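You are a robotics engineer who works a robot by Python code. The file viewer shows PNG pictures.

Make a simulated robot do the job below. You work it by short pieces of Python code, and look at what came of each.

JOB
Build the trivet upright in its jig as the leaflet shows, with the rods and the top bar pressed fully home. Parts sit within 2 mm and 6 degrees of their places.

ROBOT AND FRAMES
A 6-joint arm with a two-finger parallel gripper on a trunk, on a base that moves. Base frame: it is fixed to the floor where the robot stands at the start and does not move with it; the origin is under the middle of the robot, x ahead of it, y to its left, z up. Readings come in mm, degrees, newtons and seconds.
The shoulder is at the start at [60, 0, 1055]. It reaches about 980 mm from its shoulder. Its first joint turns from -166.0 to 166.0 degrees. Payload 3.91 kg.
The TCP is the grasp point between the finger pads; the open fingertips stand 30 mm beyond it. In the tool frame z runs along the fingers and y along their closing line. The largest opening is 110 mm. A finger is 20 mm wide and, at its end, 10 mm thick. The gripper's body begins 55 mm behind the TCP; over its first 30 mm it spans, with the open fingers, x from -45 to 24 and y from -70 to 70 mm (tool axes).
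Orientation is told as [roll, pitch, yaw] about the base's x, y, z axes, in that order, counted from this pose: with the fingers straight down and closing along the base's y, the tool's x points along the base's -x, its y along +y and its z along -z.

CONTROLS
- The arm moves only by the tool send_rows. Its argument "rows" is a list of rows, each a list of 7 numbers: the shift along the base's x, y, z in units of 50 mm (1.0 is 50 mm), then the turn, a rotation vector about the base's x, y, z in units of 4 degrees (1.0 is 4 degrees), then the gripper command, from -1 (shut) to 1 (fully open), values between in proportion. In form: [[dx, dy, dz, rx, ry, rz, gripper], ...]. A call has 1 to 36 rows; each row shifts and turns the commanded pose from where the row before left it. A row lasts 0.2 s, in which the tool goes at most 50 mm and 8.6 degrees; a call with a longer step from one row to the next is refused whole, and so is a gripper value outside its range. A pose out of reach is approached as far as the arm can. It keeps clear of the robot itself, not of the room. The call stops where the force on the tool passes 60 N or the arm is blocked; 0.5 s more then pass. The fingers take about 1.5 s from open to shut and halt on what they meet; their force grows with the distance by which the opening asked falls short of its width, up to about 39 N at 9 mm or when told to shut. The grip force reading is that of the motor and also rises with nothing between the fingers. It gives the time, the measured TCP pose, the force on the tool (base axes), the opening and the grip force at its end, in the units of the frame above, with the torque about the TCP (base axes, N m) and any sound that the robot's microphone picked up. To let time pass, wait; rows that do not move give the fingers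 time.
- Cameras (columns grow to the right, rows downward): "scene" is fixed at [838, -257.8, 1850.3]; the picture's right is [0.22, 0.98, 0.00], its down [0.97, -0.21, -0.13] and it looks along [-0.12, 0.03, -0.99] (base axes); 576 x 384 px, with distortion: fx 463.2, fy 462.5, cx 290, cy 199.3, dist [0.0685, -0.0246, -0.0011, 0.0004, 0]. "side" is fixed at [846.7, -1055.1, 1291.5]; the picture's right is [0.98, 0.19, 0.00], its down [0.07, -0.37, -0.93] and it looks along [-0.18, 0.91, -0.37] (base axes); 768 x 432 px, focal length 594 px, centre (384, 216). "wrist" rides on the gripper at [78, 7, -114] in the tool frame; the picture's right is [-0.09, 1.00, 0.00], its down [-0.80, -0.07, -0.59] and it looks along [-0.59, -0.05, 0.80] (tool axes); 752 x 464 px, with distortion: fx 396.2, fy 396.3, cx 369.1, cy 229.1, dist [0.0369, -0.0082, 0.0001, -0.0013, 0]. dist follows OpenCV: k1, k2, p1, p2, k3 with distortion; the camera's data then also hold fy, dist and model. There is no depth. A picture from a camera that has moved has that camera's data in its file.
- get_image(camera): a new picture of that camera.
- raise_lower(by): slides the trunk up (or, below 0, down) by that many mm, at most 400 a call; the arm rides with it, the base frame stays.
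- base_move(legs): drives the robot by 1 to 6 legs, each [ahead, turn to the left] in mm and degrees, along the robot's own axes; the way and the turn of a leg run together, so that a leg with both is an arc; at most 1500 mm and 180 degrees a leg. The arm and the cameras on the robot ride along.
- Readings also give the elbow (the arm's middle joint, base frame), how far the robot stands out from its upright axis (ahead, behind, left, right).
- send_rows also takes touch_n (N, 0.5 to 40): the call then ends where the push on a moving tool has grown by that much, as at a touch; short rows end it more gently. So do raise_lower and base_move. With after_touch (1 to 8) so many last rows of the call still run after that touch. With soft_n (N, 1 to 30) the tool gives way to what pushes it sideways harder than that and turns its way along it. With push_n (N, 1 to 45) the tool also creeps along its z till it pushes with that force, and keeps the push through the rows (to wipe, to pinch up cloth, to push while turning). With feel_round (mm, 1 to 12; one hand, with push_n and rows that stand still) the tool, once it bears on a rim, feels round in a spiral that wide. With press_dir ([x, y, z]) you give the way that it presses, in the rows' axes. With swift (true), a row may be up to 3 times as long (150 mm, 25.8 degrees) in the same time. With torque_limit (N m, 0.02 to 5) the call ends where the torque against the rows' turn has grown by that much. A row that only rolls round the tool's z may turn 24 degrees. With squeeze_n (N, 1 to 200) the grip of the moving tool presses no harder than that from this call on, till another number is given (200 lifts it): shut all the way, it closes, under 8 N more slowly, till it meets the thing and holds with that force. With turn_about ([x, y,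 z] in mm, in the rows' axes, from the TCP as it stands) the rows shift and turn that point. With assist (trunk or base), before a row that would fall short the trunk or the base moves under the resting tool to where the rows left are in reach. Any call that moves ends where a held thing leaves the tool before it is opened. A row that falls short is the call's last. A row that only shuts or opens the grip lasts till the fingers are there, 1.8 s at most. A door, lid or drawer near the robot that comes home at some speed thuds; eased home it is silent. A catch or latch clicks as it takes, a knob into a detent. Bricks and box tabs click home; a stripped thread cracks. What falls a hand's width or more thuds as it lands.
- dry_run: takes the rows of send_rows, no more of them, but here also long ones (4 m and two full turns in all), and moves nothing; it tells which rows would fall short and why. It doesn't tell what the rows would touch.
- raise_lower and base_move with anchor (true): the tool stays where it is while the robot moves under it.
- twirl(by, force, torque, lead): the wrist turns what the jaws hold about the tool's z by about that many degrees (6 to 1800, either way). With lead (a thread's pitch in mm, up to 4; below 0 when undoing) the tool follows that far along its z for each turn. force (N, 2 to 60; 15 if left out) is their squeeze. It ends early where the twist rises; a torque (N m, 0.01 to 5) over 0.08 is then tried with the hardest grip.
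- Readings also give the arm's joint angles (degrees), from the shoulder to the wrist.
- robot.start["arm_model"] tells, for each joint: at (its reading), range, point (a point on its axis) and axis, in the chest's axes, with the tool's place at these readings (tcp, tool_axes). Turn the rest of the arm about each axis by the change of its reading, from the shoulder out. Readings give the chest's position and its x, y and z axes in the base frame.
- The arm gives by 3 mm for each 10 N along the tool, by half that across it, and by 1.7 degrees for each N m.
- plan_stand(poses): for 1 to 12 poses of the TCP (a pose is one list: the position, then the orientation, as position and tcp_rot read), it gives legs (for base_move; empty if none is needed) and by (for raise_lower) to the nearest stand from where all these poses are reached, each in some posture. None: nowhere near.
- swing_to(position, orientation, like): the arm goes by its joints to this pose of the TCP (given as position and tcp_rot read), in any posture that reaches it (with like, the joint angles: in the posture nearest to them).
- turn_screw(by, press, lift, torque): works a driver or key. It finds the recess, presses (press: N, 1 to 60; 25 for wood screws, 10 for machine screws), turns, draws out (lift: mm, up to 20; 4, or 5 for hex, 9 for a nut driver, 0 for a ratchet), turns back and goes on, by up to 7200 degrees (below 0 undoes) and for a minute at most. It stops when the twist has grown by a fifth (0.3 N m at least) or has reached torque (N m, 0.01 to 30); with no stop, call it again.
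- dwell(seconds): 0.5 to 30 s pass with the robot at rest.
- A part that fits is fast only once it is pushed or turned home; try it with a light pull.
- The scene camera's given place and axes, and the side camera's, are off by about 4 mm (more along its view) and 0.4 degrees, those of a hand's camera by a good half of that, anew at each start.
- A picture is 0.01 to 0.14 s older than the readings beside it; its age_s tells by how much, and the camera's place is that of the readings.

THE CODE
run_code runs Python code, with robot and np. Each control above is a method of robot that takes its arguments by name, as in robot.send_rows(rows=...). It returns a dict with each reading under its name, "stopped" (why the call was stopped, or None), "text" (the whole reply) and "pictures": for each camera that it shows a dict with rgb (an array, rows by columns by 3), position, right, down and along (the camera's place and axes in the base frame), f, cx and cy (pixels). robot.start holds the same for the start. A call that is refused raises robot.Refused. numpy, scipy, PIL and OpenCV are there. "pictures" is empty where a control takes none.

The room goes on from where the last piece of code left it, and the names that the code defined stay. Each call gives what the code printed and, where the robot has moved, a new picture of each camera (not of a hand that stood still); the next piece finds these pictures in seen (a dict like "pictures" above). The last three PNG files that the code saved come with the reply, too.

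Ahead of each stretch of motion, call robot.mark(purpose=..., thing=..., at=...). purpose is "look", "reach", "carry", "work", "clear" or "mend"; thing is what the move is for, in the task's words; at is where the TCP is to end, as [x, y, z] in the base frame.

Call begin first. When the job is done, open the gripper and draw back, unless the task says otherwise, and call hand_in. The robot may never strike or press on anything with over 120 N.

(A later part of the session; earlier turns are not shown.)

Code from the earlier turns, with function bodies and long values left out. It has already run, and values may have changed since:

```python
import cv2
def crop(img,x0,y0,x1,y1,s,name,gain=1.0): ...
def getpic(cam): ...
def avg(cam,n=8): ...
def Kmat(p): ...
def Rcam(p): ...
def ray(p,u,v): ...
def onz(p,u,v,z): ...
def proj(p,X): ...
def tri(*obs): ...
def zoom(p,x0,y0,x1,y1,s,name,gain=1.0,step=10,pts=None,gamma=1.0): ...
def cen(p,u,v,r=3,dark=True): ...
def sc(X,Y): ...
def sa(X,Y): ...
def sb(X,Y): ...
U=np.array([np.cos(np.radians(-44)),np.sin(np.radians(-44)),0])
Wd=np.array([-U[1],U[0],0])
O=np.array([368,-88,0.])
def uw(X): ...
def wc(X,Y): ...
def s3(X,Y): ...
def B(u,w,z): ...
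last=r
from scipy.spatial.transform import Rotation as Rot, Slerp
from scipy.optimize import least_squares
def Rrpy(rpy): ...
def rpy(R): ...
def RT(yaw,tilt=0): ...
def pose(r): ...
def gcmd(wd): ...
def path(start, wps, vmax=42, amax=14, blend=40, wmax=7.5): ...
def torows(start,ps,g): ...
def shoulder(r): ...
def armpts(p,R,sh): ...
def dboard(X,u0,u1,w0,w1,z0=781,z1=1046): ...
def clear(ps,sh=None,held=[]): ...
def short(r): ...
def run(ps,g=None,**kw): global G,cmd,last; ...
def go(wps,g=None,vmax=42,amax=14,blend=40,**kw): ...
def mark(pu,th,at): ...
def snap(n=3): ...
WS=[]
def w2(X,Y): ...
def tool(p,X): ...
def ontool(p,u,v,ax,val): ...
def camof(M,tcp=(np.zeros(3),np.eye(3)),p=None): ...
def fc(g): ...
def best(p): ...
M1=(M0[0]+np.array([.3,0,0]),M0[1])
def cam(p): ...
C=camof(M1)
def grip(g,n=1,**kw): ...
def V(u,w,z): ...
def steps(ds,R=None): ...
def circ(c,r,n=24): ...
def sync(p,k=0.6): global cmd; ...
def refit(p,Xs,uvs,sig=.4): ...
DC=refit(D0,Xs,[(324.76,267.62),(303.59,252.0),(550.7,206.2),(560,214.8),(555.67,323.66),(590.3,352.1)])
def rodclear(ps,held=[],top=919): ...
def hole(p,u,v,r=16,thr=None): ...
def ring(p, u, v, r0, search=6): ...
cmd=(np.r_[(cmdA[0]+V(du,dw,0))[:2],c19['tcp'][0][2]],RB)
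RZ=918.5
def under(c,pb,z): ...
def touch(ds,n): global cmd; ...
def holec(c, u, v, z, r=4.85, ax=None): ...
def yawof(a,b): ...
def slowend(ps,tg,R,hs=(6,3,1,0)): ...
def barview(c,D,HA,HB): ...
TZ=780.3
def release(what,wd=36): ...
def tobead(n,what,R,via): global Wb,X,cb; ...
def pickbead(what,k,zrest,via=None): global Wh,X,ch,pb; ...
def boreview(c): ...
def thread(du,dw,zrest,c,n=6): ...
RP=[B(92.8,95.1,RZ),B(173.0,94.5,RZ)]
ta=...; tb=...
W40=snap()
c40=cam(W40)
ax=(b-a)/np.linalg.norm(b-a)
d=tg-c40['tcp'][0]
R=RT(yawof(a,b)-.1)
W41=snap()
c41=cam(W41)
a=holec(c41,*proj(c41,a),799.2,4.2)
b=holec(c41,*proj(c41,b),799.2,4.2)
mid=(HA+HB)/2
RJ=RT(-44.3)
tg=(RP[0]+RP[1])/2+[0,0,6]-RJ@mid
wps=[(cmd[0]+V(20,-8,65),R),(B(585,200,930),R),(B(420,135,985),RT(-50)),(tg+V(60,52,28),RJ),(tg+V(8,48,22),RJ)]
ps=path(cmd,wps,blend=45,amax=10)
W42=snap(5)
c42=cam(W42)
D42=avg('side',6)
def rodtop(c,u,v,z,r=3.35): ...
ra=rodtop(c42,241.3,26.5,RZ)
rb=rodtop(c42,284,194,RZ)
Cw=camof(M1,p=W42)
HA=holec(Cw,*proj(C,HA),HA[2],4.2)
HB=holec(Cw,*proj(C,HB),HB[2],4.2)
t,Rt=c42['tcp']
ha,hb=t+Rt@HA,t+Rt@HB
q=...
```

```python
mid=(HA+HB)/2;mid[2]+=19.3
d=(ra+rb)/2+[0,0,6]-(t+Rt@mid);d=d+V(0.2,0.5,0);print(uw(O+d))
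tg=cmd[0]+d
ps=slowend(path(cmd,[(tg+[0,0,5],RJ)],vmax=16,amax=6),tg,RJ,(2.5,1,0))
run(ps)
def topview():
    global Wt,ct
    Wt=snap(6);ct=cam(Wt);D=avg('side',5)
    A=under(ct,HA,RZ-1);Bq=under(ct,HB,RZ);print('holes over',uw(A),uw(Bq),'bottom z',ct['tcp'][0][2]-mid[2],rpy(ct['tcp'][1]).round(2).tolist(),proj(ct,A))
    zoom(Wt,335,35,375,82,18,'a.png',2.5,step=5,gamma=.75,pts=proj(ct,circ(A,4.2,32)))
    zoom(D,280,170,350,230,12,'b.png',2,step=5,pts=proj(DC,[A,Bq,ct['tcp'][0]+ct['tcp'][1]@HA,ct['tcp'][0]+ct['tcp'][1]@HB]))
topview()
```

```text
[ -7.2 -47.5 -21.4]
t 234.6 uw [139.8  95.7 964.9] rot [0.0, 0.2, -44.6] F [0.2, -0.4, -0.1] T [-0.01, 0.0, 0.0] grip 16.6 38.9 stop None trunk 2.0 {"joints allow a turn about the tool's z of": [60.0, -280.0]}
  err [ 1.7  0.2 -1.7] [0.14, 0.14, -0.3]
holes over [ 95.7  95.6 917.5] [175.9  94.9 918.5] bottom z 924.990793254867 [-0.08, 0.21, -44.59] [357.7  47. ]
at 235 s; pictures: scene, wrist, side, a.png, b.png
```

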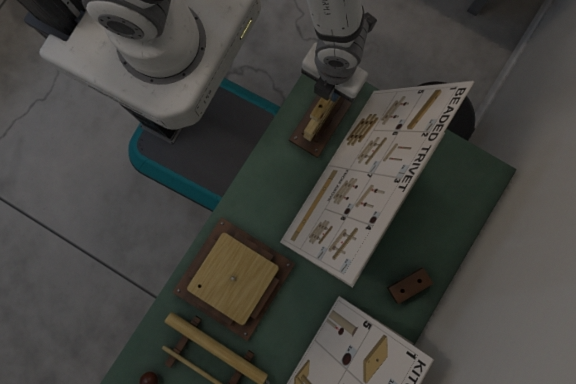

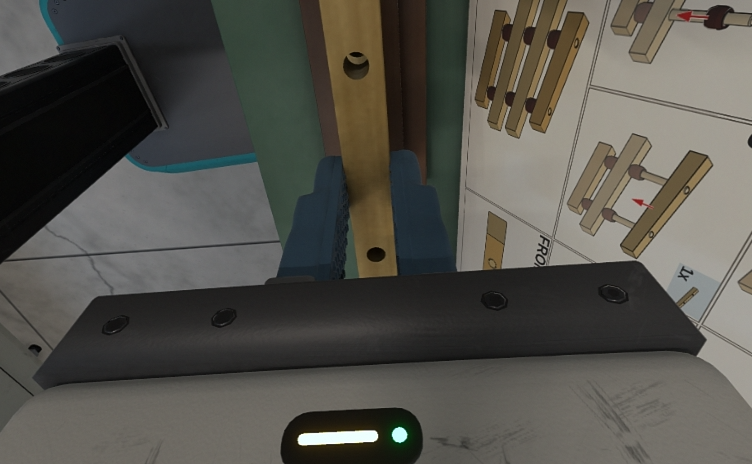

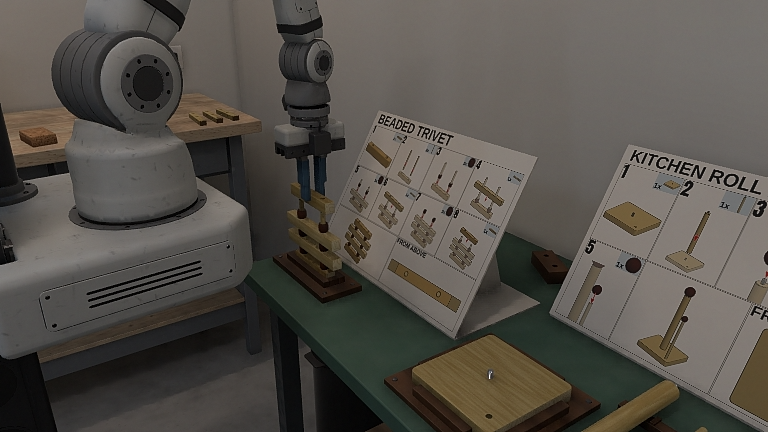

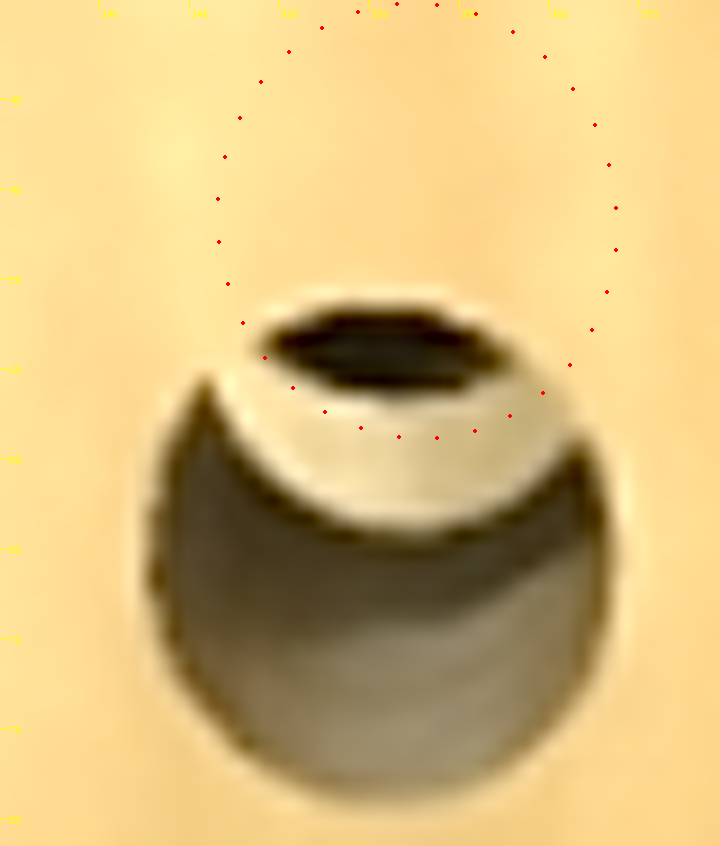

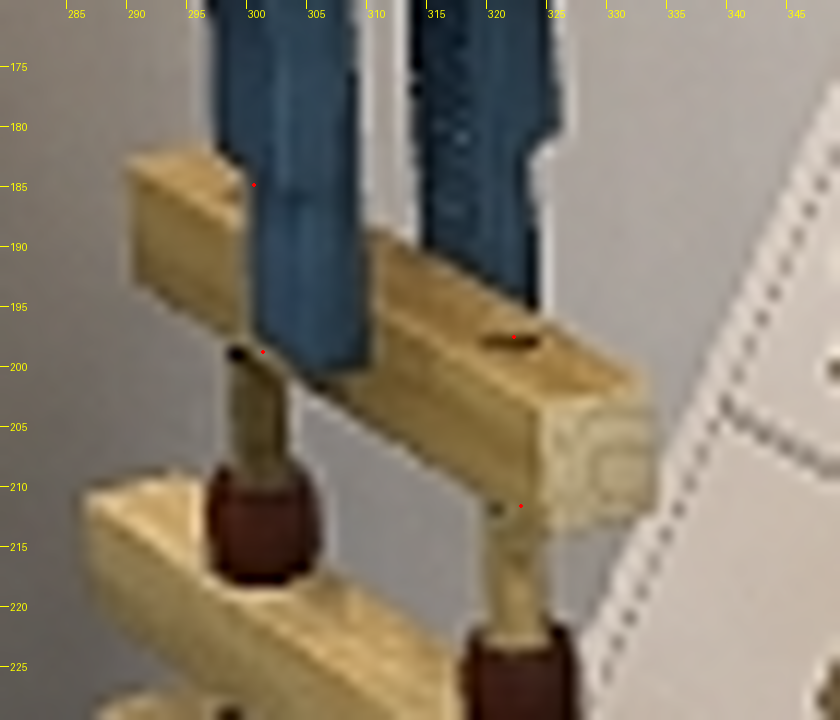

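```python
run(steps([(-.55,-.4,-2),(0,0,-2),(0,0,0)]),touch_n=4)
topview()
```

```text
t 235.5 uw [139.  94. 962.] rot [0.0, 0.2, -44.6] F [0.2, 0.3, -0.2] T [-0.01, 0.02, -0.01] grip 16.6 38.7 stop None trunk 2.0 {"joints allow a turn about the tool's z of": [60.0, -280.0]}
  err [ 1.4 -1.  -0.6] [0.14, 0.14, -0.3]
holes over [ 94.7  95.3 917.5] [174.9  94.6 918.5] bottom z 921.3555164812676 [-0.1, 0.16, -44.55] [357.5  49.2]
at 236 s; pictures: scene, wrist, side, a.png, b.png
```

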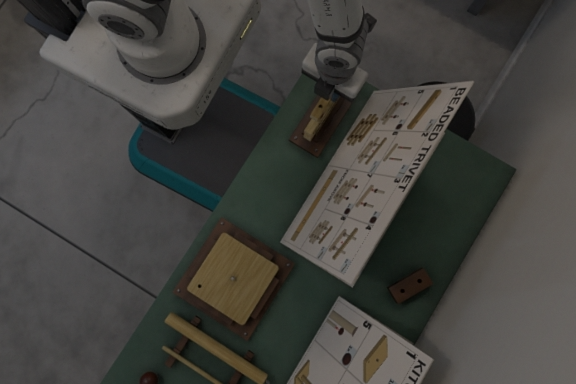

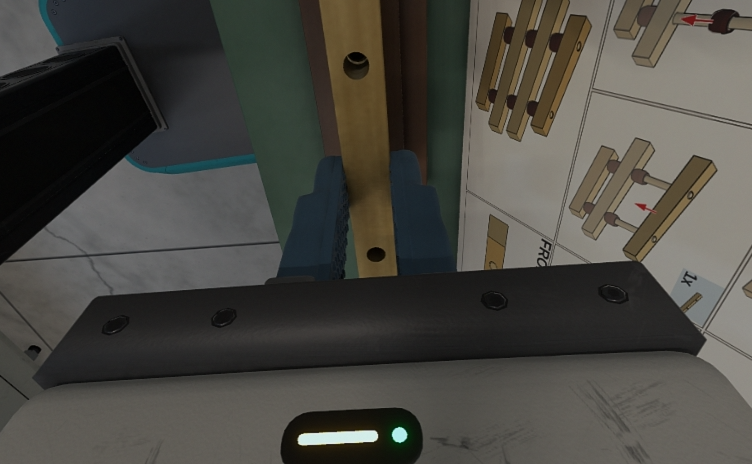

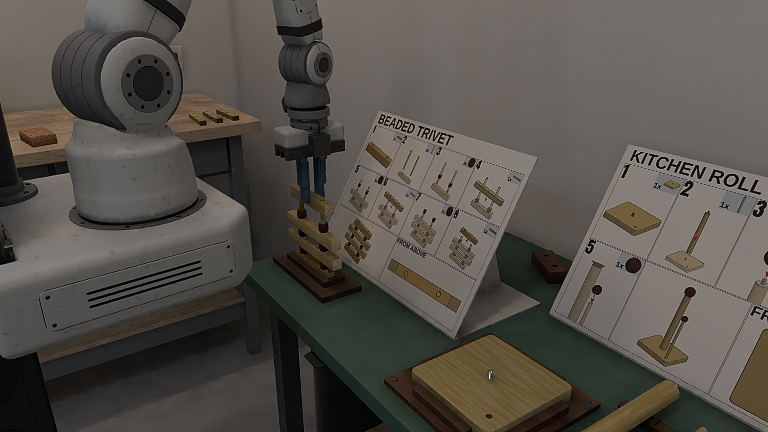

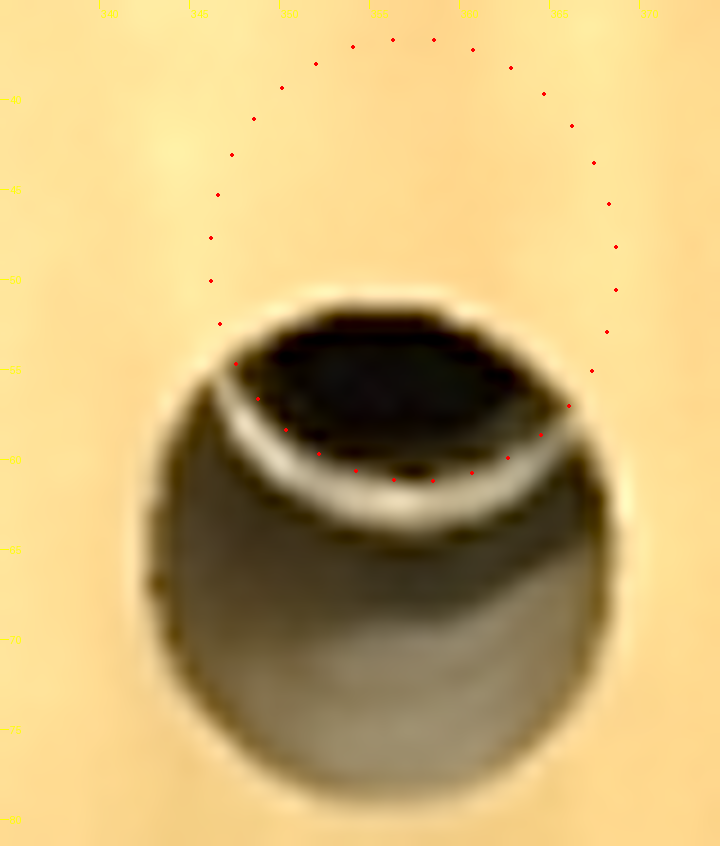

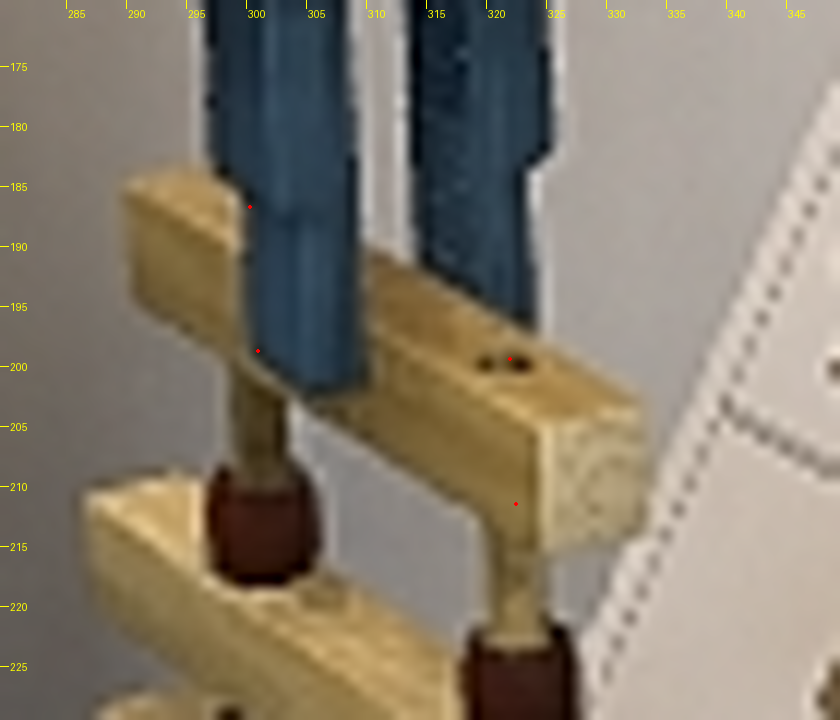

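```python
mark('work','top bar: press onto the rods',cmd[0]-[0,0,22])
Wt=touch([(0,0,-1.2)]*16,18)
topview()
```

```text
t 237.9 uw [139.3  97.  959.5] rot [0.1, 0.2, -44.6] F [-0.6, -0.4, 1.4] T [-0.02, 0.0, 0.02] grip 16.6 39.0 stop stopped in row 9: the force on the tool changed by as much as was asked; the commanded pose now lies on the row's line, as far along as the tool got trunk 2.0 {"joints allow a turn about the tool's z of": [60.0, -280.0], 'stopped in row 9': "the force on the tool changed by as much as was asked; the commanded pose now lies on the row's line, as far along as the tool got"}
holes over [ 95.2  96.9 917.5] [175.4  96.1 918.5] bottom z 918.8639935506369 [0.04, 0.18, -44.64] [357.2  50.8]
at 238 s; pictures: scene, wrist, side, a.png, b.png
```

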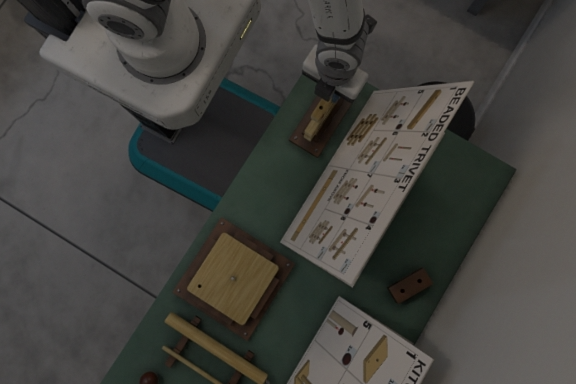

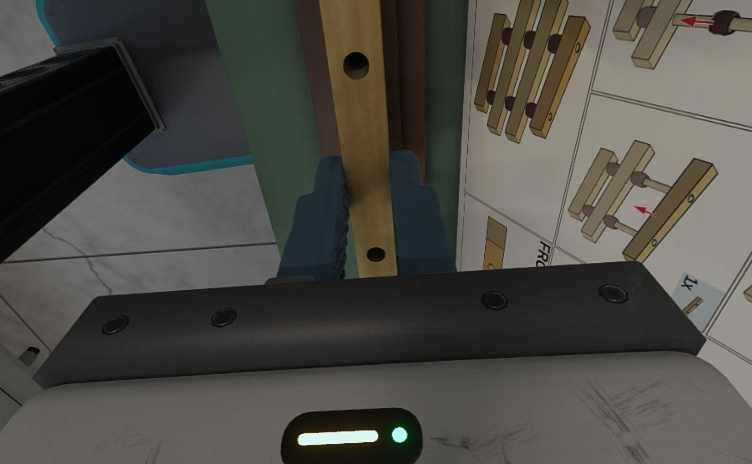

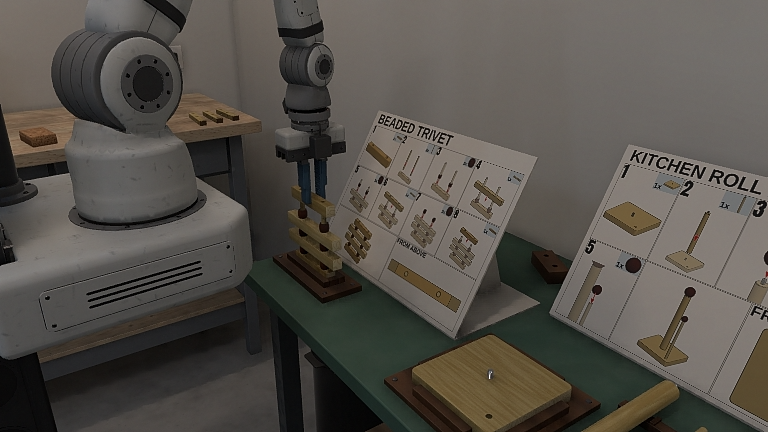

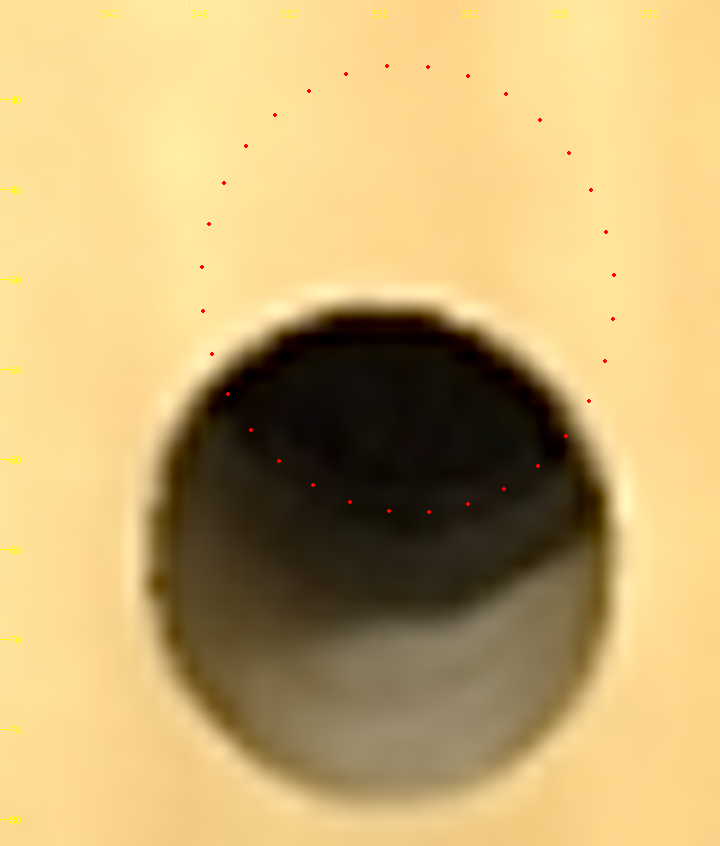

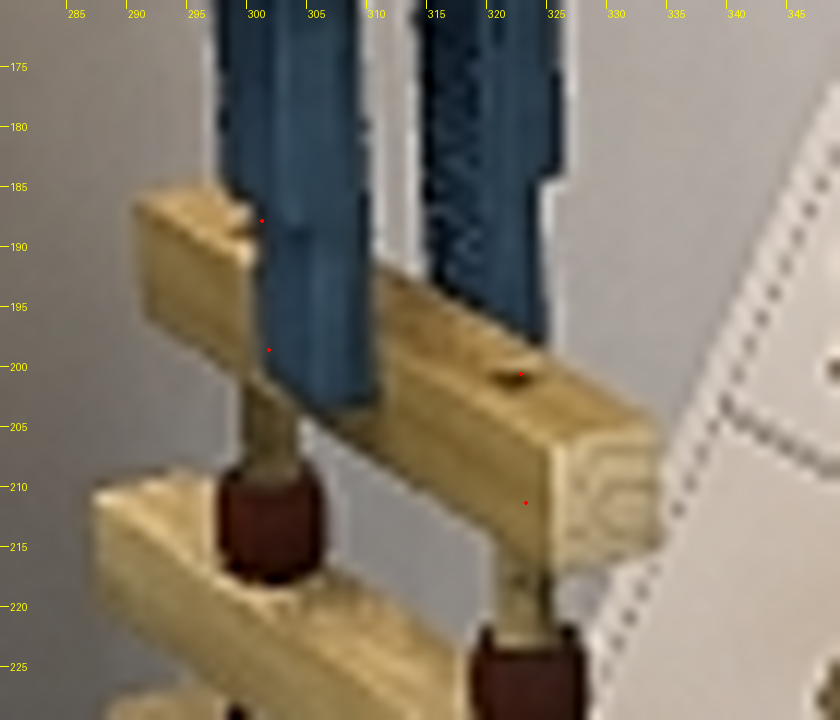

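```python
def leafX(c,u,v):
    o,r=ray(c,u,v);p0=B(0,163,781);n=np.cross(U,B(0,314,1043)-p0);return o+r*((p0-o)@n)/(r@n)
def relpose(pa,pb_,ca=None):
    ca=cam(pa) if ca is None else ca
    ga=np.clip(pa['f32'].mean(2)*2,0,255).astype(np.uint8);gb=np.clip(pb_['f32'].mean(2)*2,0,255).astype(np.uint8)
    m=np.zeros_like(ga);m[5:245,475:745]=255;m[5:262,5:235]=255
    q=cv2.goodFeaturesToTrack(ga,300,.01,6,mask=m)[:,0]
    Xs=[];keep=[]
    for i,(u,v) in enumerate(q):
        if u>400: Xs.append(leafX(ca,u,v));keep.append(i)
        else: Xs.append(onz(ca,u,v,0 if v>180 else 200));keep.append(i)
    Xs=np.array(Xs);cb_=cam(pb_);g=proj(cb_,Xs).astype(np.float32)
    q2,st,_=cv2.calcOpticalFlowPyrLK(ga,gb,q.astype(np.float32),g.copy(),winSize=(17,17),maxLevel=2,flags=cv2.OPTFLOW_USE_INITIAL_FLOW)
    ok=st[:,0]>0;t0,Rr=cb_['tcp']
    def mk(x): return camof(M1,(t0+x[:3],Rot.from_rotvec(x[3:],degrees=True).as_matrix()@Rr),pb_)
    f=lambda x:np.r_[(proj(mk(x),Xs[ok])-q2[ok]).ravel()/.2,x[3:]/.15]
    s=least_squares(f,np.zeros(6),loss='cauchy');print('n',ok.sum(),'med',np.median(np.abs(f(s.x)))*.2)
    return mk(s.x)
Wal=WS[-3];cal=cam(Wal);cn=relpose(Wal,WS[-1])
for H in(HA,HB): print('hole shift',uw(O+(cn['tcp'][0]+cn['tcp'][1]@(H+[0,0,19.3]))-(cal['tcp'][0]+cal['tcp'][1]@(H+[0,0,19.3]))).round(2).tolist())
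Dn=avg('side',10)
def xshift(Da,Db,x0,x1,y0,y1):
    a=Da['f32'][y0:y1];b=Db['f32'][y0:y1];xs=np.arange(x0,x1);best_=[]
    fa=(a[...,0]-a[...,2]).mean(0);fb=(b[...,0]-b[...,2]).mean(0)
    def cx(f):
        w=np.clip(f[x0:x1]-(f[x0]+f[x1-1])/2,0,None);w=np.minimum(w,.7*w.max());return (w*xs).sum()/w.sum()
    return round(float(cx(fa)),2),round(float(cx(fb)),2)
print(xshift(D42,Dn,294,308,204,208),xshift(D42,Dn,314,331,218,221))
print(proj(DC,ra+U)-proj(DC,ra),(proj(DC,ra+Wd)-proj(DC,ra)).round(2).tolist(),(proj(DC,rb+Wd)-proj(DC,rb)).round(2).tolist())
Wn=snap(16)
zoom(Wn,340,45,372,75,24,'a.png',14,step=5,pts=proj(C,circ(HA+[0,0,19.3],4.25,32)))
zoom(Dn,275,170,355,290,9,'b.png',2)
```

```text
n 224 med 0.06305102326194856
hole shift [0.14, 1.64, -2.99]
hole shift [0.14, 1.62, -3.02]
(301.17, 302.1) (322.48, 323.31)
[0.3 0.2] [0.49, -0.11] [0.51, -0.12]
at 238 s; pictures: a.png, b.png
```

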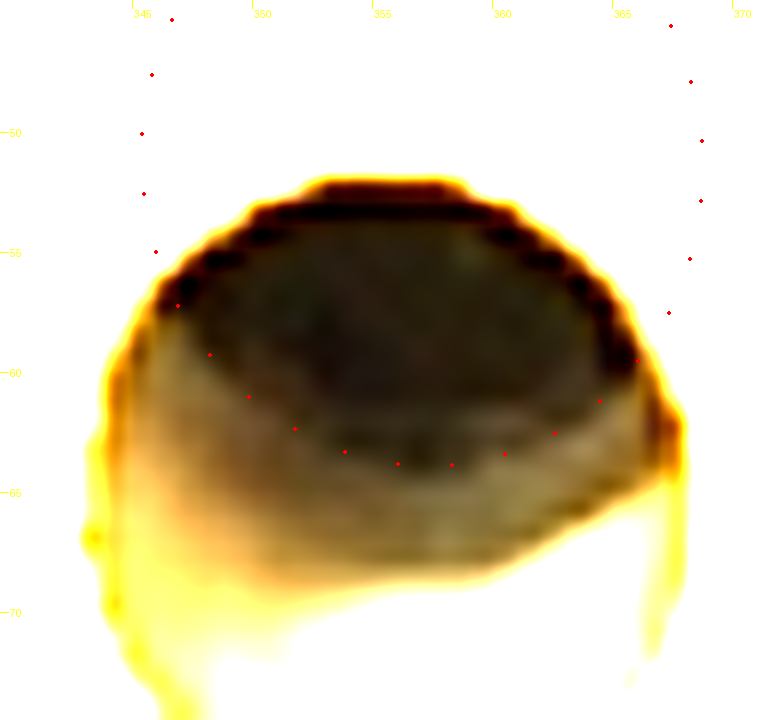

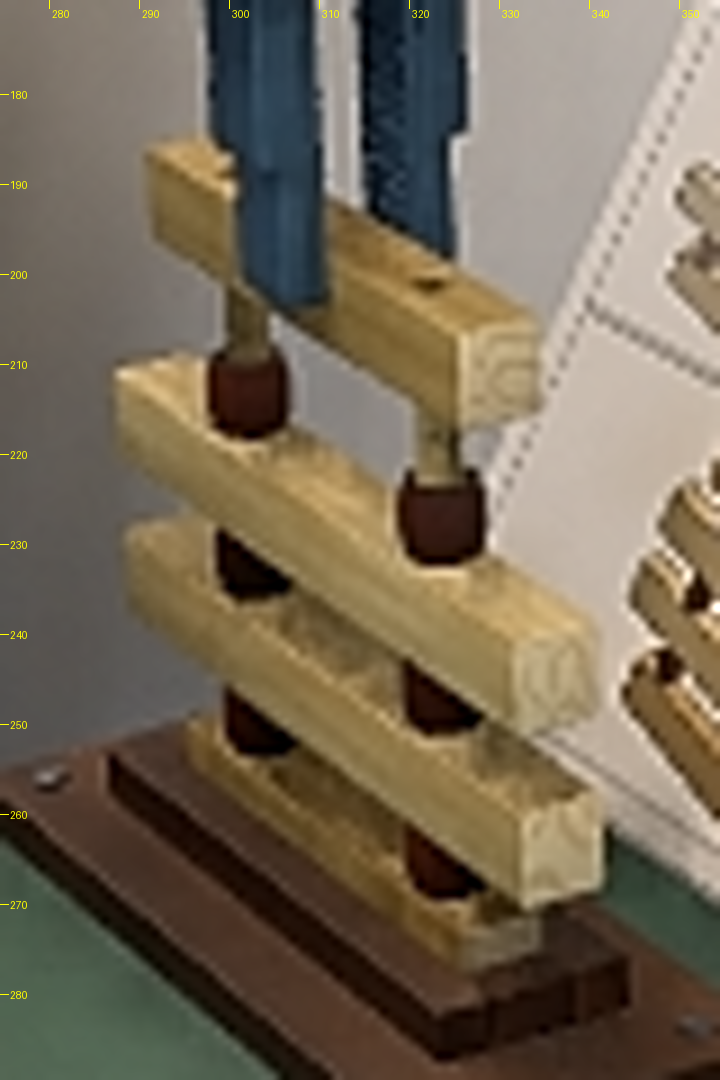

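```python
cmdA=cmd
ps=steps([(0,-.6,0),(0,0,0),(.7,0,0),(0,0,0),(-.7,0,0),(-.7,0,0),(0,0,0),(.7,0,0),(0,0,0),(0,0,0)])
run(ps,push_n=8)
cmd=(np.r_[ps[-1][0][:2],cmd[0][2]],RJ)
def state():
    Wn=snap(8);cn=relpose(Wal,Wn);Cw=camof(M1,p=Wn)
    for H in(HA,HB): print('hole shift',uw(O+(cn['tcp'][0]+cn['tcp'][1]@(H+[0,0,19.3]))-(cal['tcp'][0]+cal['tcp'][1]@(H+[0,0,19.3]))).round(2).tolist(),'in hand',(holec(Cw,*proj(C,H),H[2],4.2)-H).round(2).tolist())
    Dn=avg('side',8);print(xshift(D42,Dn,294,308,205,208),xshift(D42,Dn,314,331,219,221))
    zoom(Wn,335,40,377,90,16,'a.png',8,step=5,gamma=.8,pts=proj(C,circ(HA+[0,0,19.3],4.25,32)))
    zoom(Dn,275,170,355,290,9,'b.png',2)
    return Wn,Dn
Wn,Dn=state()
```

```text
t 240.0 uw [137.8  95.  958.8] rot [0.1, 0.3, -44.6] F [-0.9, 0.6, 6.5] T [0.05, 0.03, -0.02] grip 16.6 39.4 stop None trunk 2.0 {'mean force': [0.19, -0.02, 6.61], "joints allow a turn about the tool's z of": [60.0, -280.0]}
n 224 med 0.06857961780494293
hole shift [0.09, 0.54, -3.08] in hand [-0.0, 0.0, 0.0]
hole shift [0.09, 0.59, -3.28] in hand [0.0, -0.0, 0.0]
(301.19, 301.96) (322.49, 322.83)
at 240 s; pictures: scene, wrist, side, a.png, b.png
```

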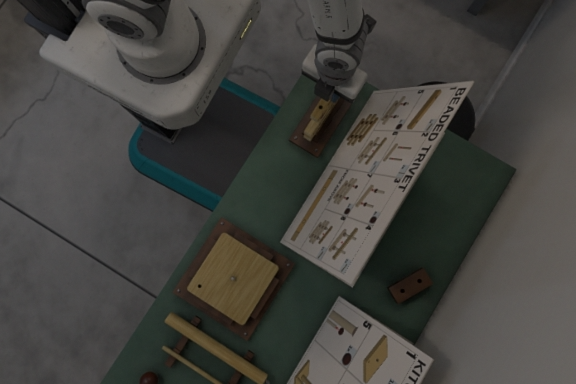

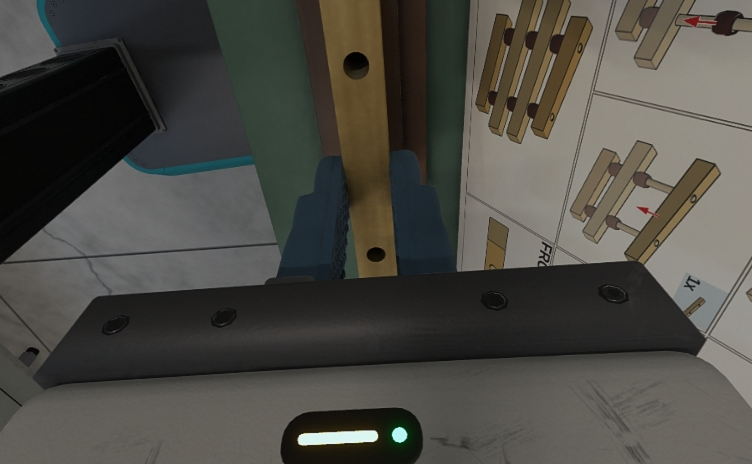

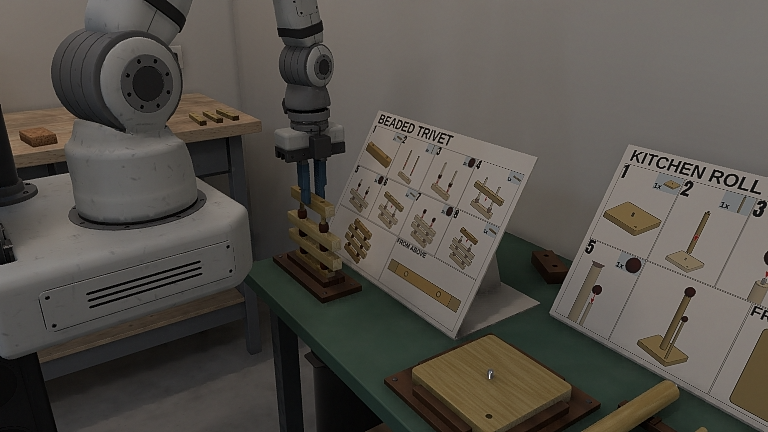

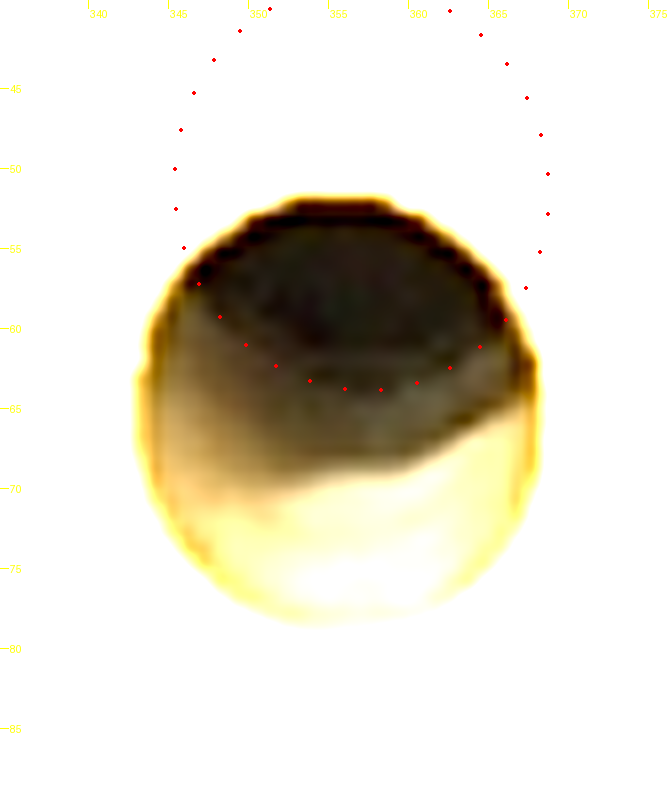

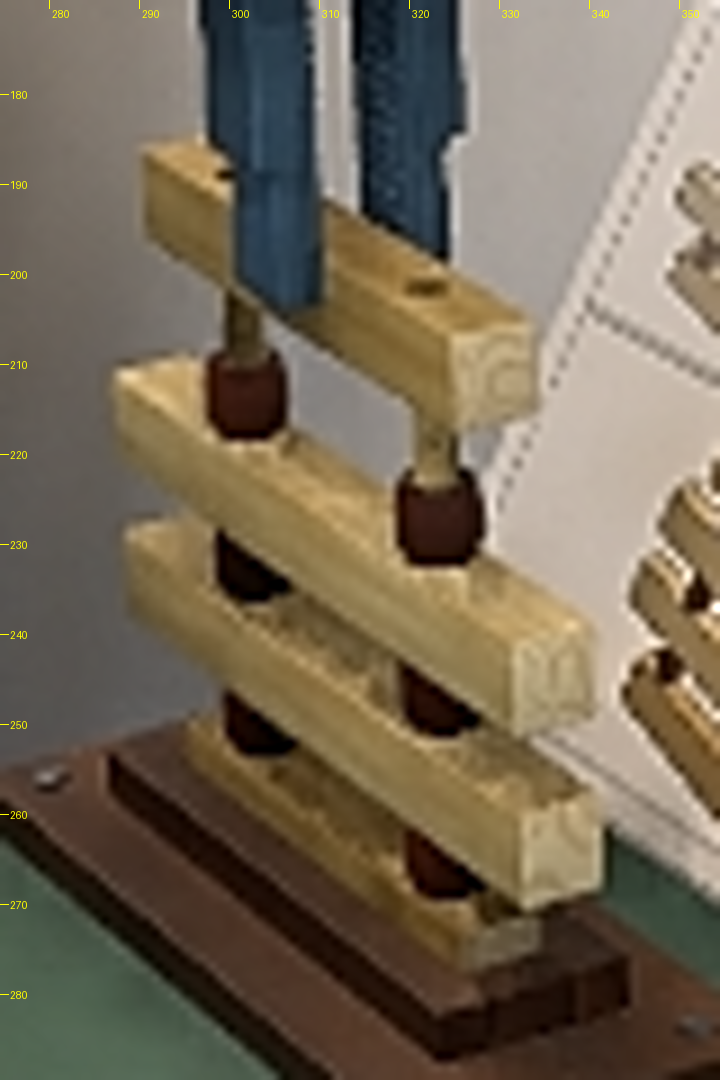

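```python
cmdA=cmd
run([cmd]*8,push_n=30)
cmd=(np.r_[cmdA[0][:2],cmd[0][2]],RJ)
Wn,Dn=state()
```

```text
t 241.9 uw [138.8  95.4 955.8] rot [0.3, 0.6, -44.5] F [-0.3, 0.7, 26.7] T [0.12, 0.1, 0.0] grip 16.6 38.8 stop None trunk 2.0 {'mean force': [-0.06, 0.1, 24.64], "joints allow a turn about the tool's z of": [60.0, -280.0]}
n 223 med 0.10041554931297014
hole shift [0.01, 0.36, -6.72] in hand [-0.0, 0.0, 0.0]
hole shift [0.01, 0.35, -7.23] in hand [0.0, -0.0, 0.0]
(301.19, 300.5) (322.49, 324.64)
at 242 s; pictures: scene, wrist, side, a.png, b.png
```

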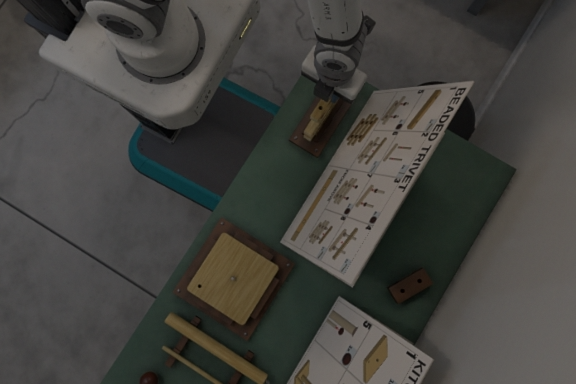

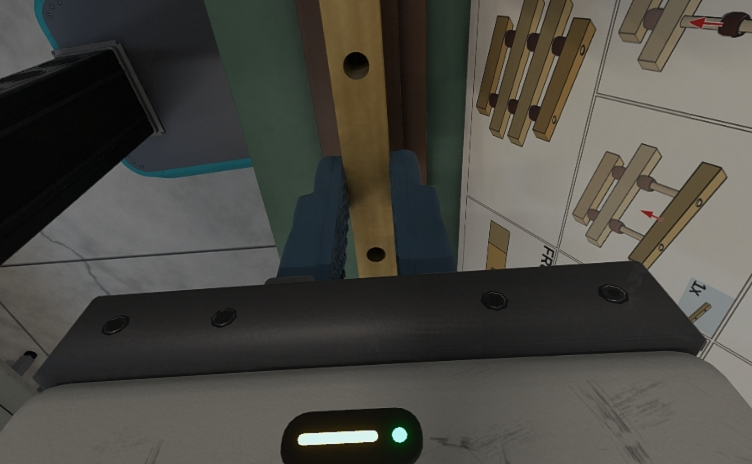

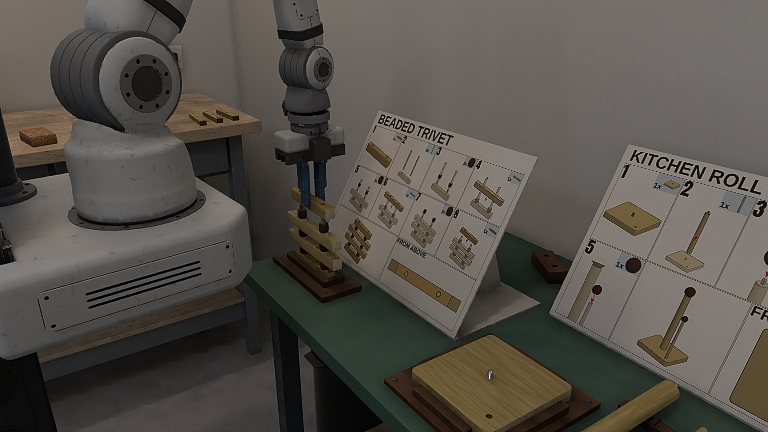

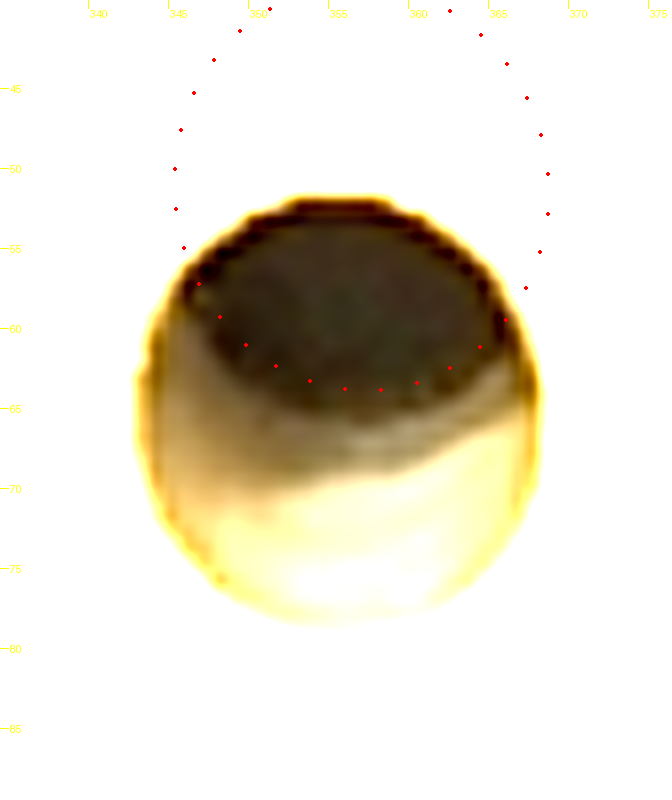

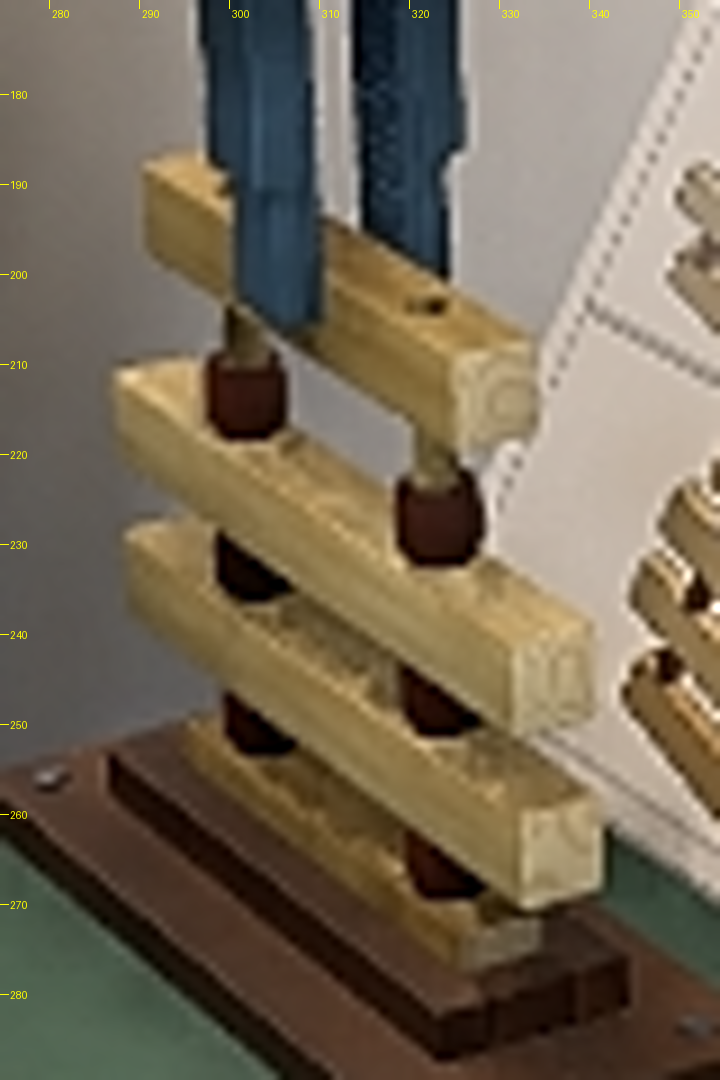

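```python
cmdA=cmd
run([cmd]*12,push_n=45)
cmd=(np.r_[cmdA[0][:2],cmd[0][2]],RJ)
Wn,Dn=state()
zoom(Wn,300,20,440,290,4,'c.png',2)
```

```text
t 244.7 uw [138.9  95.1 934.6] rot [0.2, 0.3, -44.5] F [-1.4, -0.3, 35.7] T [-0.02, 0.07, 0.02] grip 16.8 38.6 stop None trunk 2.0 {'mean force': [-0.16, -0.33, 33.56], "joints allow a turn about the tool's z of": [70.0, -290.0]}
n 203 med 0.41525141952160993
hole shift [0.21, 0.58, -27.24] in hand [-1.13, -0.16, 0.0]
hole shift [0.21, 0.48, -27.39] in hand [3.32, -0.01, 0.0]
(301.19, 297.03) (322.49, 321.9)
at 245 s; pictures: scene, wrist, side, a.png, b.png, c.png
```

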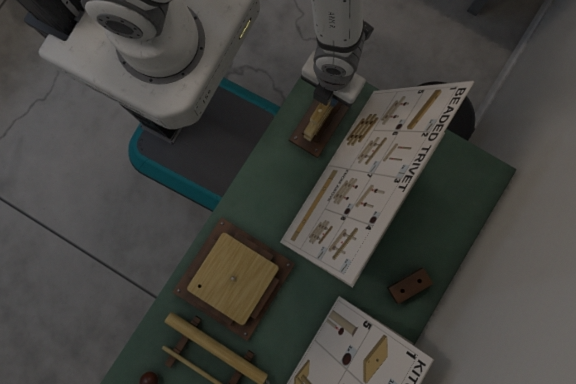

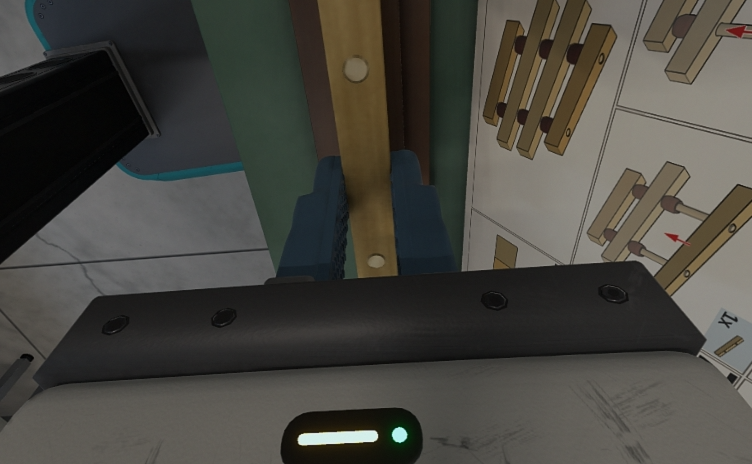

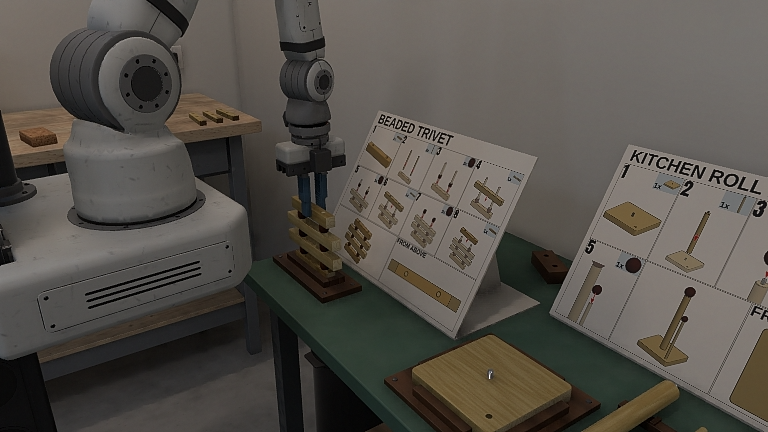

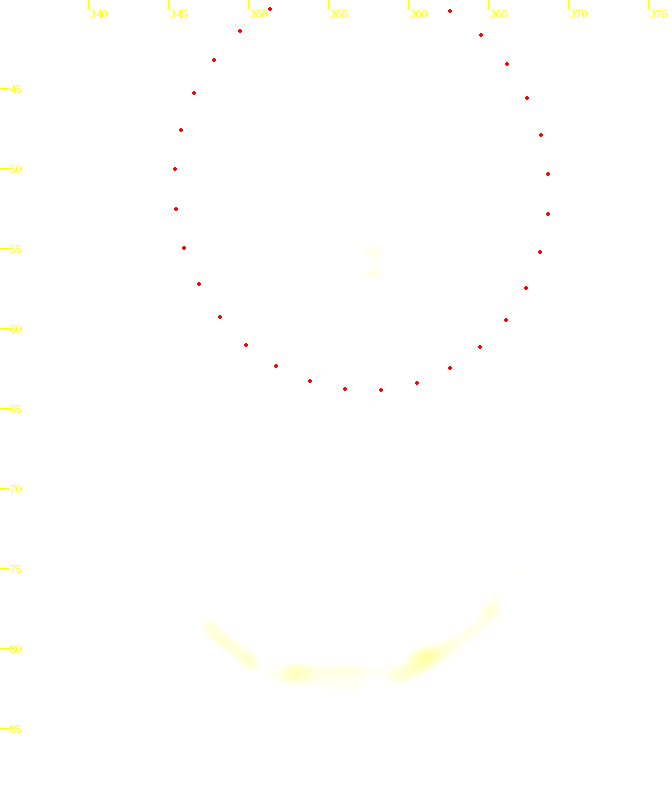

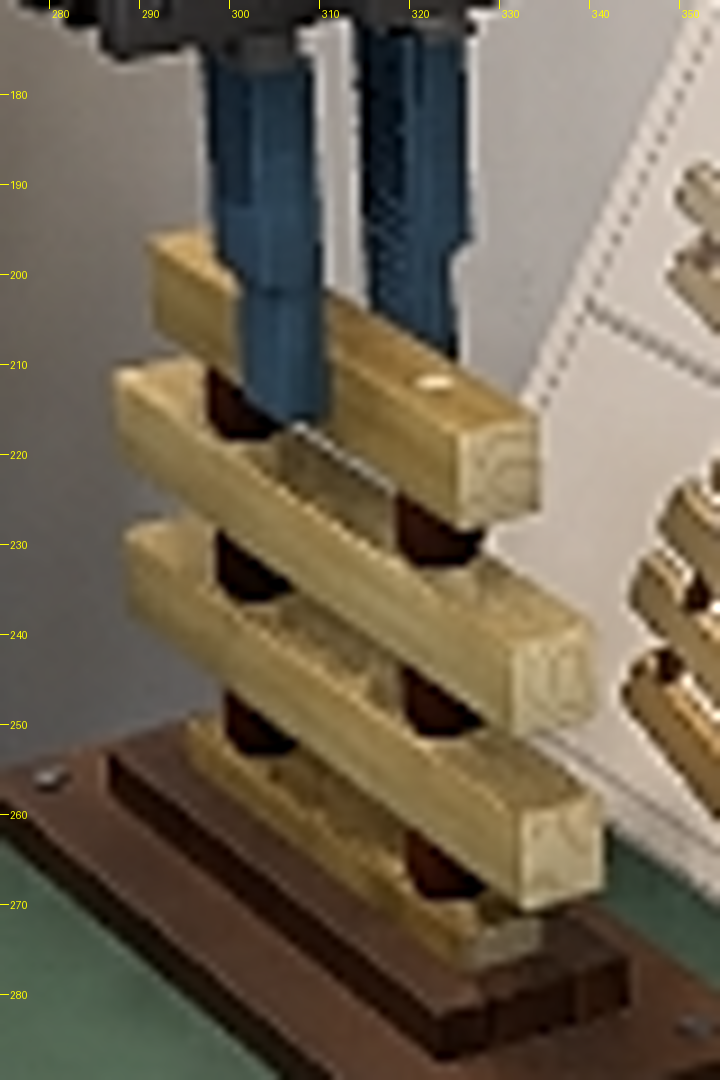

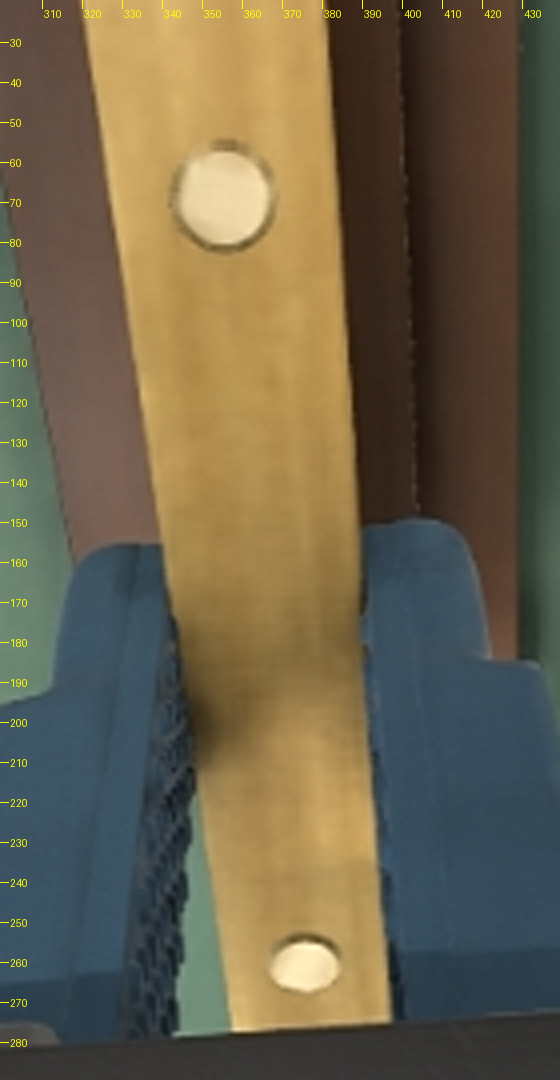

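```python
Dhome=Dn;Whome=Wn
mark('work','trivet: light pull on the top bar',cmd[0]+[0,0,2.5])
cmd=(cmd[0]-[0,0,10.7],RJ)
run(steps([(0,0,4),(0,0,4),(0,0,3),(0,0,1.5),(0,0,1.2),(0,0,0),(0,0,0),(0,0,0)]))
Wp=snap(4);Dp=avg('side',8);print(uw(cam(Wp)['tcp'][0]))
def yshift(Da,Db,x0,y0,x1,y1):
    a=Da['f32'][y0:y1,x0:x1].mean(2).astype(np.float32);b=Db['f32'][y0-4:y1+4,x0-4:x1+4].mean(2).astype(np.float32)
    w=np.array([[1,0,4],[0,1,4]],np.float32)
    cc,w=cv2.findTransformECC(a,b,w,cv2.MOTION_TRANSLATION,(3,100,1e-5),None,1);return (w[:,2]-4).round(2).tolist()
print('top',yshift(Dhome,Dp,322,212,337,230),'L2',yshift(Dhome,Dp,328,235,343,253),'L1',yshift(Dhome,Dp,329,254,343,271),'bottom',yshift(Dhome,Dp,318,268,331,275))
zoom(Dhome,285,235,350,290,14,'a.png',2.2);zoom(Dp,285,235,350,290,14,'b.png',2.2);zoom(Wp,300,20,440,290,4,'c.png',2)
```

```text
t 246.4 uw [139.3  94.7 936.8] rot [-0.1, 0.3, -44.6] F [0.0, -0.2, -1.2] T [-0.02, 0.0, 0.04] grip 16.5 39.0 stop None trunk 2.0 {'mean force': [-0.22, 0.36, -1.5], "joints allow a turn about the tool's z of": [60.0, -280.0]}
  err [ 1.7  0.3 -0.8] [0.14, 0.28, -0.3]
[139.2  95.3 936.8]
top [-0.20999999344348907, -0.75] L2 [-0.11999999731779099, -0.3400000035762787] L1 [-0.28999999165534973, -0.49000000953674316] bottom [-0.4300000071525574, -0.5]
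at 247 s; pictures: scene, wrist, side, a.png, b.png, c.png
```

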